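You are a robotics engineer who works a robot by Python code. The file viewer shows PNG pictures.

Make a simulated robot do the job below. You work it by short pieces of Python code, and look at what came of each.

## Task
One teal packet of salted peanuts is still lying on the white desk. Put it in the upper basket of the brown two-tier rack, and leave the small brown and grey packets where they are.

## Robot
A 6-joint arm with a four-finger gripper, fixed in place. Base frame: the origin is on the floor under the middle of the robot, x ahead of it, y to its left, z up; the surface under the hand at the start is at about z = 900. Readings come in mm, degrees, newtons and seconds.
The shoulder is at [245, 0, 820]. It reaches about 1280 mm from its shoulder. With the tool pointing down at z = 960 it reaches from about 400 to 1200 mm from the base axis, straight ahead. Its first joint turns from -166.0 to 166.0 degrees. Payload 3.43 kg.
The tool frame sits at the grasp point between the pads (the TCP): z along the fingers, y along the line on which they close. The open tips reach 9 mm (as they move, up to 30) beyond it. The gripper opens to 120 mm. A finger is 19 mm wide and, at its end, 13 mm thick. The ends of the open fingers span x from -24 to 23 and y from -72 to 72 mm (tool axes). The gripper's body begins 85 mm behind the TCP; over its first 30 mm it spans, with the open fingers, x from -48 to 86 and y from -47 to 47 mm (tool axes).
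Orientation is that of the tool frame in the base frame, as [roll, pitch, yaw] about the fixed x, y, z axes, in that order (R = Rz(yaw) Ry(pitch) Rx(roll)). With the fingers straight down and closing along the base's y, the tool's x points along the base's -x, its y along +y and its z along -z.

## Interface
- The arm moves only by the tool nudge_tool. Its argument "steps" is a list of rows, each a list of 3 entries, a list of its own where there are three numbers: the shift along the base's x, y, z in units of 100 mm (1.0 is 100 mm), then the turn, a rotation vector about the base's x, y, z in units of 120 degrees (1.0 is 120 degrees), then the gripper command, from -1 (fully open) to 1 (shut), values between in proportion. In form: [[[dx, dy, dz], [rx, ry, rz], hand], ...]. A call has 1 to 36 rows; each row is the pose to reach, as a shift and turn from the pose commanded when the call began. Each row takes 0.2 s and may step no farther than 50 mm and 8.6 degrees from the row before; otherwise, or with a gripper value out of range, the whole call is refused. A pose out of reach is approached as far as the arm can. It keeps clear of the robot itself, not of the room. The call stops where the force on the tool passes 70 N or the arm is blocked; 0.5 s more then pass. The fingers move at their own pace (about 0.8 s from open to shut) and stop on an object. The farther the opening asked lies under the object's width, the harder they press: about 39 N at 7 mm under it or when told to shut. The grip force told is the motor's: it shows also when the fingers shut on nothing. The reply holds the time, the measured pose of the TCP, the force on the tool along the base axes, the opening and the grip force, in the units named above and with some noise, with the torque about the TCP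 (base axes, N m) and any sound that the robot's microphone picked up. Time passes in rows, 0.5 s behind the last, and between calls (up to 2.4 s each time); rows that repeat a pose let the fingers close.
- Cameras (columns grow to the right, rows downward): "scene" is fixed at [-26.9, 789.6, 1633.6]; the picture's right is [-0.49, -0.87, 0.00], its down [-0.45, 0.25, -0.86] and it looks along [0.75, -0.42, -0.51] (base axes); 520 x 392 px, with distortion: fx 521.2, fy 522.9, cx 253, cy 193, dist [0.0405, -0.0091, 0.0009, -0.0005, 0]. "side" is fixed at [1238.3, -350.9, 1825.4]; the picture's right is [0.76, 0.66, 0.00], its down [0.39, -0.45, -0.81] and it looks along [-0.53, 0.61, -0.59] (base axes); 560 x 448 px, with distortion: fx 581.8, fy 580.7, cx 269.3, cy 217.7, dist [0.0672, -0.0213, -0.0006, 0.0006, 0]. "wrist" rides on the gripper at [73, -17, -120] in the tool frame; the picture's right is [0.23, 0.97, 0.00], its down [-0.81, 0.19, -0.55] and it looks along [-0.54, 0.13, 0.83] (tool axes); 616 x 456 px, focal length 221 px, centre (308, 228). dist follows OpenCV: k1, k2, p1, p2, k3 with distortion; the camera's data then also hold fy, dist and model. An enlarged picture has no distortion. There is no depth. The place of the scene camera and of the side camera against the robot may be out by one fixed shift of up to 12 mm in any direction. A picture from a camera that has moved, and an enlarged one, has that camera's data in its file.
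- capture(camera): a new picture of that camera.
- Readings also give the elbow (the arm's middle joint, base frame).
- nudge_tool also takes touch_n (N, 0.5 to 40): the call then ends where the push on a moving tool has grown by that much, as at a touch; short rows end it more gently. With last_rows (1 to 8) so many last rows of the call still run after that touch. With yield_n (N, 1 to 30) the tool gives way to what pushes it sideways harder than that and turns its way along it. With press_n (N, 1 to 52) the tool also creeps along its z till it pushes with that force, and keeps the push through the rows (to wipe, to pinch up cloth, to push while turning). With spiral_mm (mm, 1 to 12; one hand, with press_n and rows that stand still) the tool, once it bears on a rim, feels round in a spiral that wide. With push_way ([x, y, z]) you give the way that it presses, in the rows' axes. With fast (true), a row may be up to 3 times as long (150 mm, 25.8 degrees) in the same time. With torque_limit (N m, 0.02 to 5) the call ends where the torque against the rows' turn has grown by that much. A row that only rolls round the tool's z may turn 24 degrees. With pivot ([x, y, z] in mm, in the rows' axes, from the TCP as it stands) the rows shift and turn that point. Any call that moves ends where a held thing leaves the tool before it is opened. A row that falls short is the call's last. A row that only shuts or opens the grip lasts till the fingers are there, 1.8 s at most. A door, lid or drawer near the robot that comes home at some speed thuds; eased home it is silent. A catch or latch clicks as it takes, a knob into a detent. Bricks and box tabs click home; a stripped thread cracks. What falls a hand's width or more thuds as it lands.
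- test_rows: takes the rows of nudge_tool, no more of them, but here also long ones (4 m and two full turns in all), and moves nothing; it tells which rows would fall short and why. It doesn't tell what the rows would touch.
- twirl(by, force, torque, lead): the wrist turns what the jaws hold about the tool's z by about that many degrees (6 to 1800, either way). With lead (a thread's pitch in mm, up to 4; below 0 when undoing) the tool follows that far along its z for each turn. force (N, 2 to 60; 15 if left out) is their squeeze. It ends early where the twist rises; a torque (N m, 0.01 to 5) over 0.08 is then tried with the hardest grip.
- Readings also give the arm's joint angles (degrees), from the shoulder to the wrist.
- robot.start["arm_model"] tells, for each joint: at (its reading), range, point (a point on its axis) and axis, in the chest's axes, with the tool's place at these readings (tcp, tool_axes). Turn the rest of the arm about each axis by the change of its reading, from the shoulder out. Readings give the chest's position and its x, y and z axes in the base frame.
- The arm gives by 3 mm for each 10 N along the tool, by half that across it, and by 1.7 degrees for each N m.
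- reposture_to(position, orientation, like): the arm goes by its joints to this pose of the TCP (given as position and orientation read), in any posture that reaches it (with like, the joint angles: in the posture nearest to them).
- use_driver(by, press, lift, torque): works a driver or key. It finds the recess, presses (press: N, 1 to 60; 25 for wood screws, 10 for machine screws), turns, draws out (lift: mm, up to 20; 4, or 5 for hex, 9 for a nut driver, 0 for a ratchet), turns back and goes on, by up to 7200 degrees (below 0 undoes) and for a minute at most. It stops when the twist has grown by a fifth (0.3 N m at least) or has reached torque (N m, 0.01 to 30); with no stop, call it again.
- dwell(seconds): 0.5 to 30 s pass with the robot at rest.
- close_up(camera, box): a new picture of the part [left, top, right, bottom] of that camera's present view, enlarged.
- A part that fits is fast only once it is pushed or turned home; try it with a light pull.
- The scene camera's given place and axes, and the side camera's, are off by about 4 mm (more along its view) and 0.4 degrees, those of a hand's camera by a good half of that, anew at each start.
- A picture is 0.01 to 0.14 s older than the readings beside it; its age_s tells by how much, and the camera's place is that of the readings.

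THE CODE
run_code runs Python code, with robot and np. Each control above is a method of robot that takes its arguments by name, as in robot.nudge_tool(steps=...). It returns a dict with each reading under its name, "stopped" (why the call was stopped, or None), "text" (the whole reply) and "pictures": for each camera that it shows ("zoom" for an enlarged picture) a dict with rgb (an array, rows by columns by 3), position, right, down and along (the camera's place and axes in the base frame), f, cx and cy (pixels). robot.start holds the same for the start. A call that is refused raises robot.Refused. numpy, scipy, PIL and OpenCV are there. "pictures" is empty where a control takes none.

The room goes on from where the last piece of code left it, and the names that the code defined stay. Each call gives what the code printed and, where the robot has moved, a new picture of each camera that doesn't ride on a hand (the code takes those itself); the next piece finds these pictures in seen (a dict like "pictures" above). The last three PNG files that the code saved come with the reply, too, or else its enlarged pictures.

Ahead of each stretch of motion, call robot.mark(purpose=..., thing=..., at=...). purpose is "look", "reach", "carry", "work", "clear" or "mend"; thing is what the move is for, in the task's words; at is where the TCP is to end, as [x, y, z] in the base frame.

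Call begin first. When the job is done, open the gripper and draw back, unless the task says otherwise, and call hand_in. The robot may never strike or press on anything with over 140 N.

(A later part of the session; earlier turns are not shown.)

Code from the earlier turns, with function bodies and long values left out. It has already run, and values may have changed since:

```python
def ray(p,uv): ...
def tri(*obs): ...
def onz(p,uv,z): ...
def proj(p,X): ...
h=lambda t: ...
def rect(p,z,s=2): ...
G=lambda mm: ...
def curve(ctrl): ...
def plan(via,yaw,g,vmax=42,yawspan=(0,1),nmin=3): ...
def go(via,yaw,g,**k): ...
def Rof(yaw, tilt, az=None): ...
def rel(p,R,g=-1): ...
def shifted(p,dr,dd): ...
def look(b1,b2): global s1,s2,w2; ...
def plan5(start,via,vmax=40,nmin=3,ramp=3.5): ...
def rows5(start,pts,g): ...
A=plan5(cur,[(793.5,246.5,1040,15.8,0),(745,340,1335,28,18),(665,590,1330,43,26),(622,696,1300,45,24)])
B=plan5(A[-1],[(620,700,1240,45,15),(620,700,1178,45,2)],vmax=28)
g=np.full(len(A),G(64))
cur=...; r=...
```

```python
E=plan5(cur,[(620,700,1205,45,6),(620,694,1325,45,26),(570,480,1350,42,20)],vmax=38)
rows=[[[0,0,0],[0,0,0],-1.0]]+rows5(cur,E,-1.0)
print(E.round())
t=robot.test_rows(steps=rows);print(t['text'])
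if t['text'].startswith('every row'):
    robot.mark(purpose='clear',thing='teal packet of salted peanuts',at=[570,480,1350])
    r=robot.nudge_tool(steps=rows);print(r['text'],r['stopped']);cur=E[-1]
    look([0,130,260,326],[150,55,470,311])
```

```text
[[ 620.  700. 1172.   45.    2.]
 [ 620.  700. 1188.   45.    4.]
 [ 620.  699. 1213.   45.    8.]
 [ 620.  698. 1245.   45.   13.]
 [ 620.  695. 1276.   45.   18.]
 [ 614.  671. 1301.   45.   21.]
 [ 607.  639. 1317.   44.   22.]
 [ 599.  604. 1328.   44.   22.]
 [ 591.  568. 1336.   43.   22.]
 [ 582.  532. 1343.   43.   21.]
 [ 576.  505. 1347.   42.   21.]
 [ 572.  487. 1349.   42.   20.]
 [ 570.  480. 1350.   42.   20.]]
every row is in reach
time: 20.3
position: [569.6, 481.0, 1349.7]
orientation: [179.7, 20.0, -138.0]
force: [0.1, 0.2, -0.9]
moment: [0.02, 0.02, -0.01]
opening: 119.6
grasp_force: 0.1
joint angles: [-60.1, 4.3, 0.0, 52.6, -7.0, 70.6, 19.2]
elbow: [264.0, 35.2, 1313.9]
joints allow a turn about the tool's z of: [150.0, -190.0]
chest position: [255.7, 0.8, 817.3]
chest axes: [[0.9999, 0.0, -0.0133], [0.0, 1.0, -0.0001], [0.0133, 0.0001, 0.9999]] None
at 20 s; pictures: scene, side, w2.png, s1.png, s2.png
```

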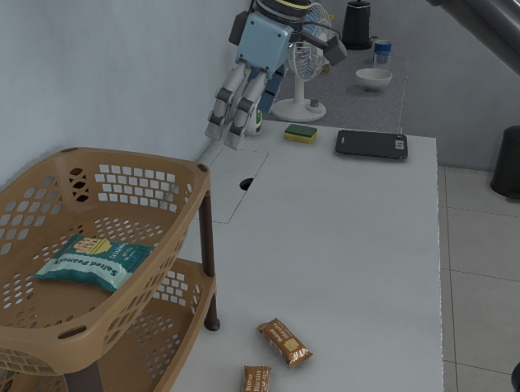

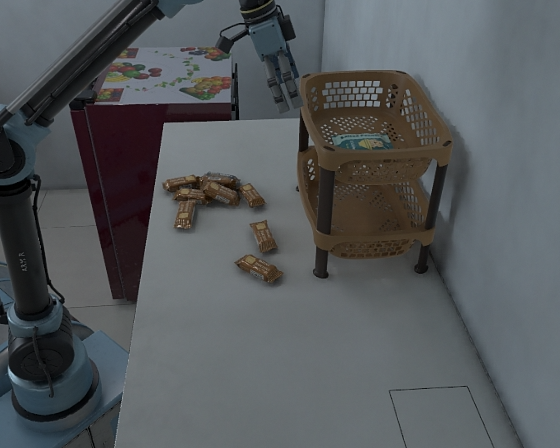

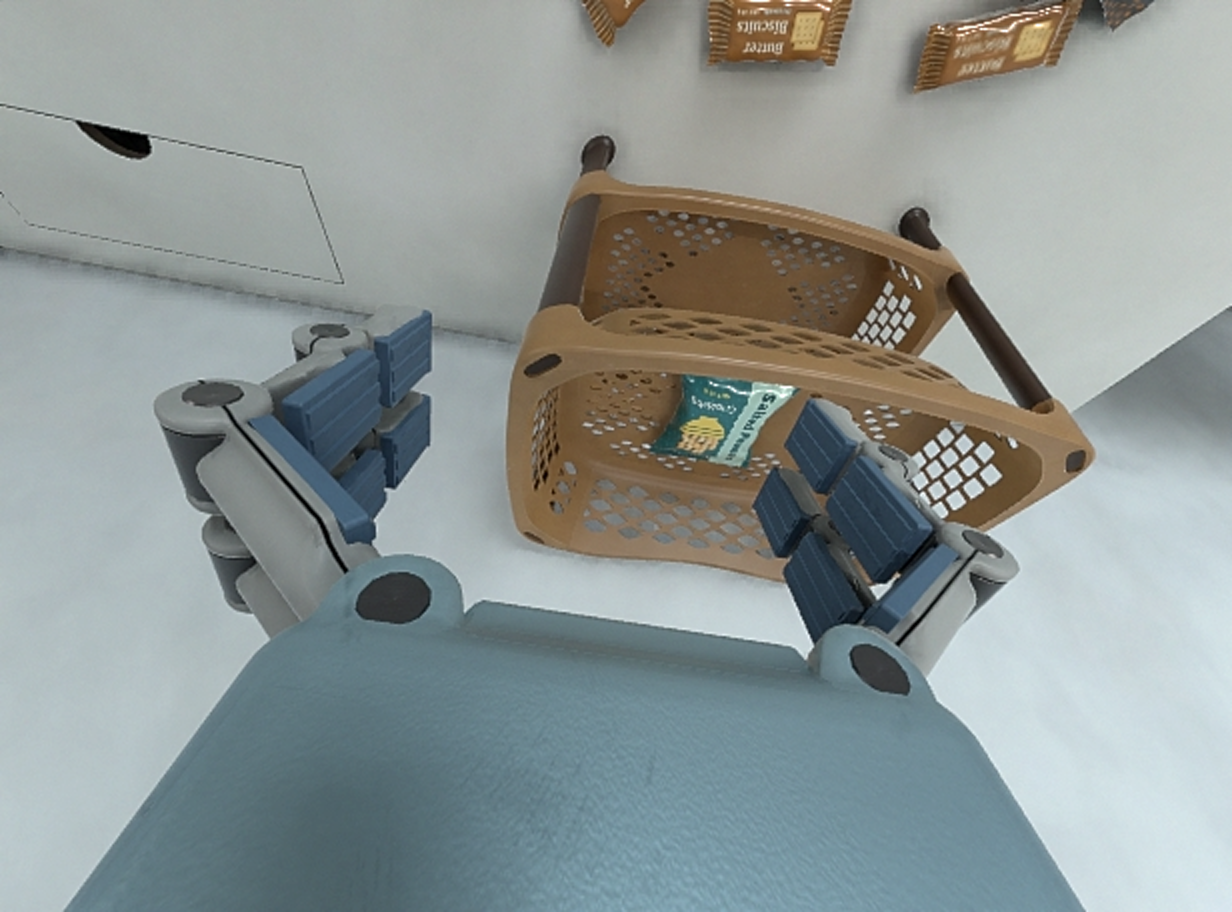

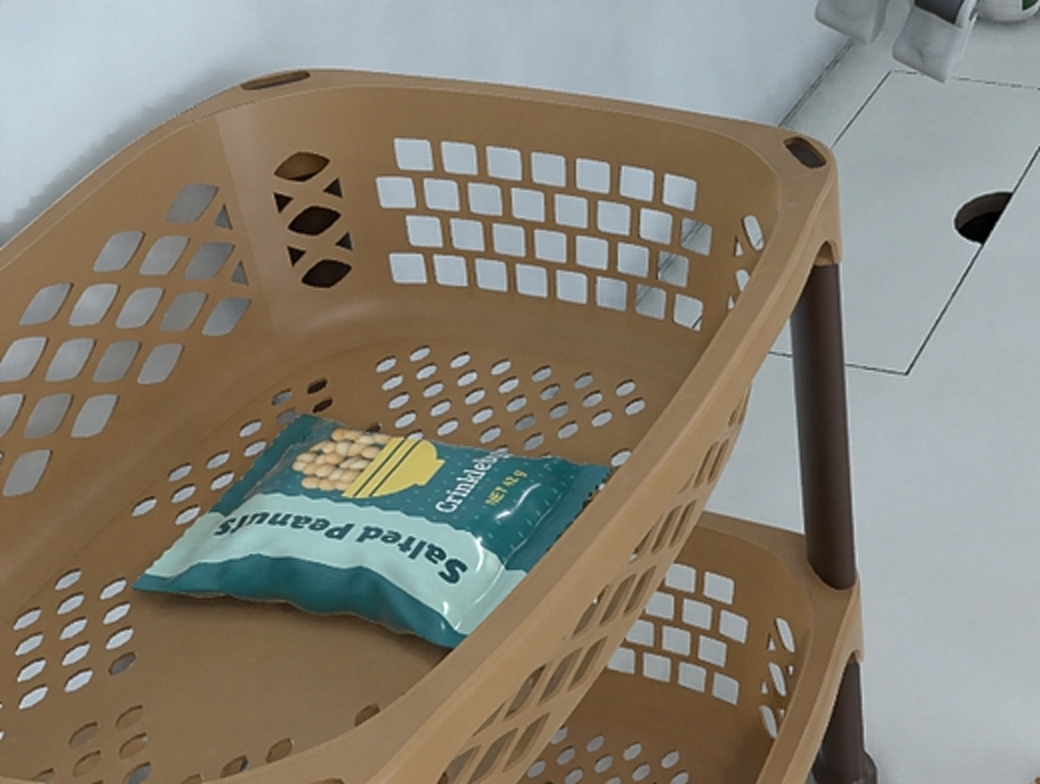

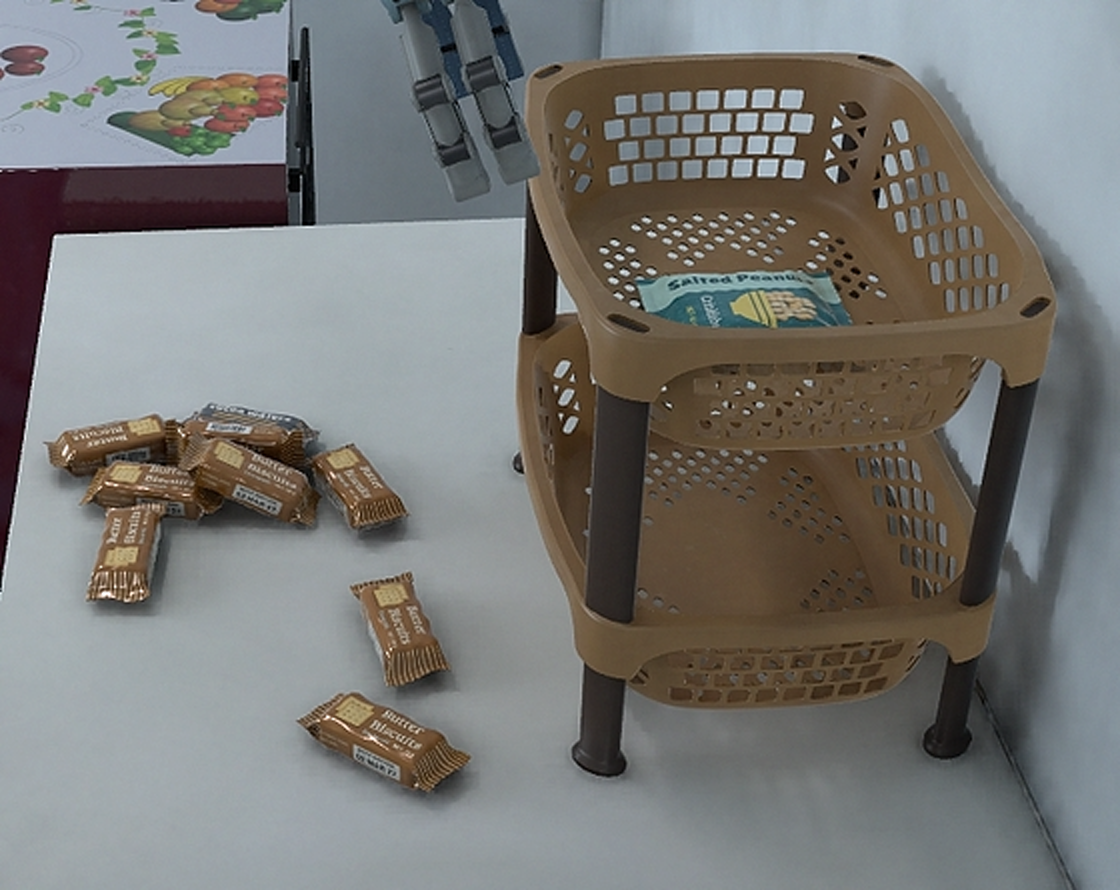

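Request:
hand_in()

```text
Handed in.
```

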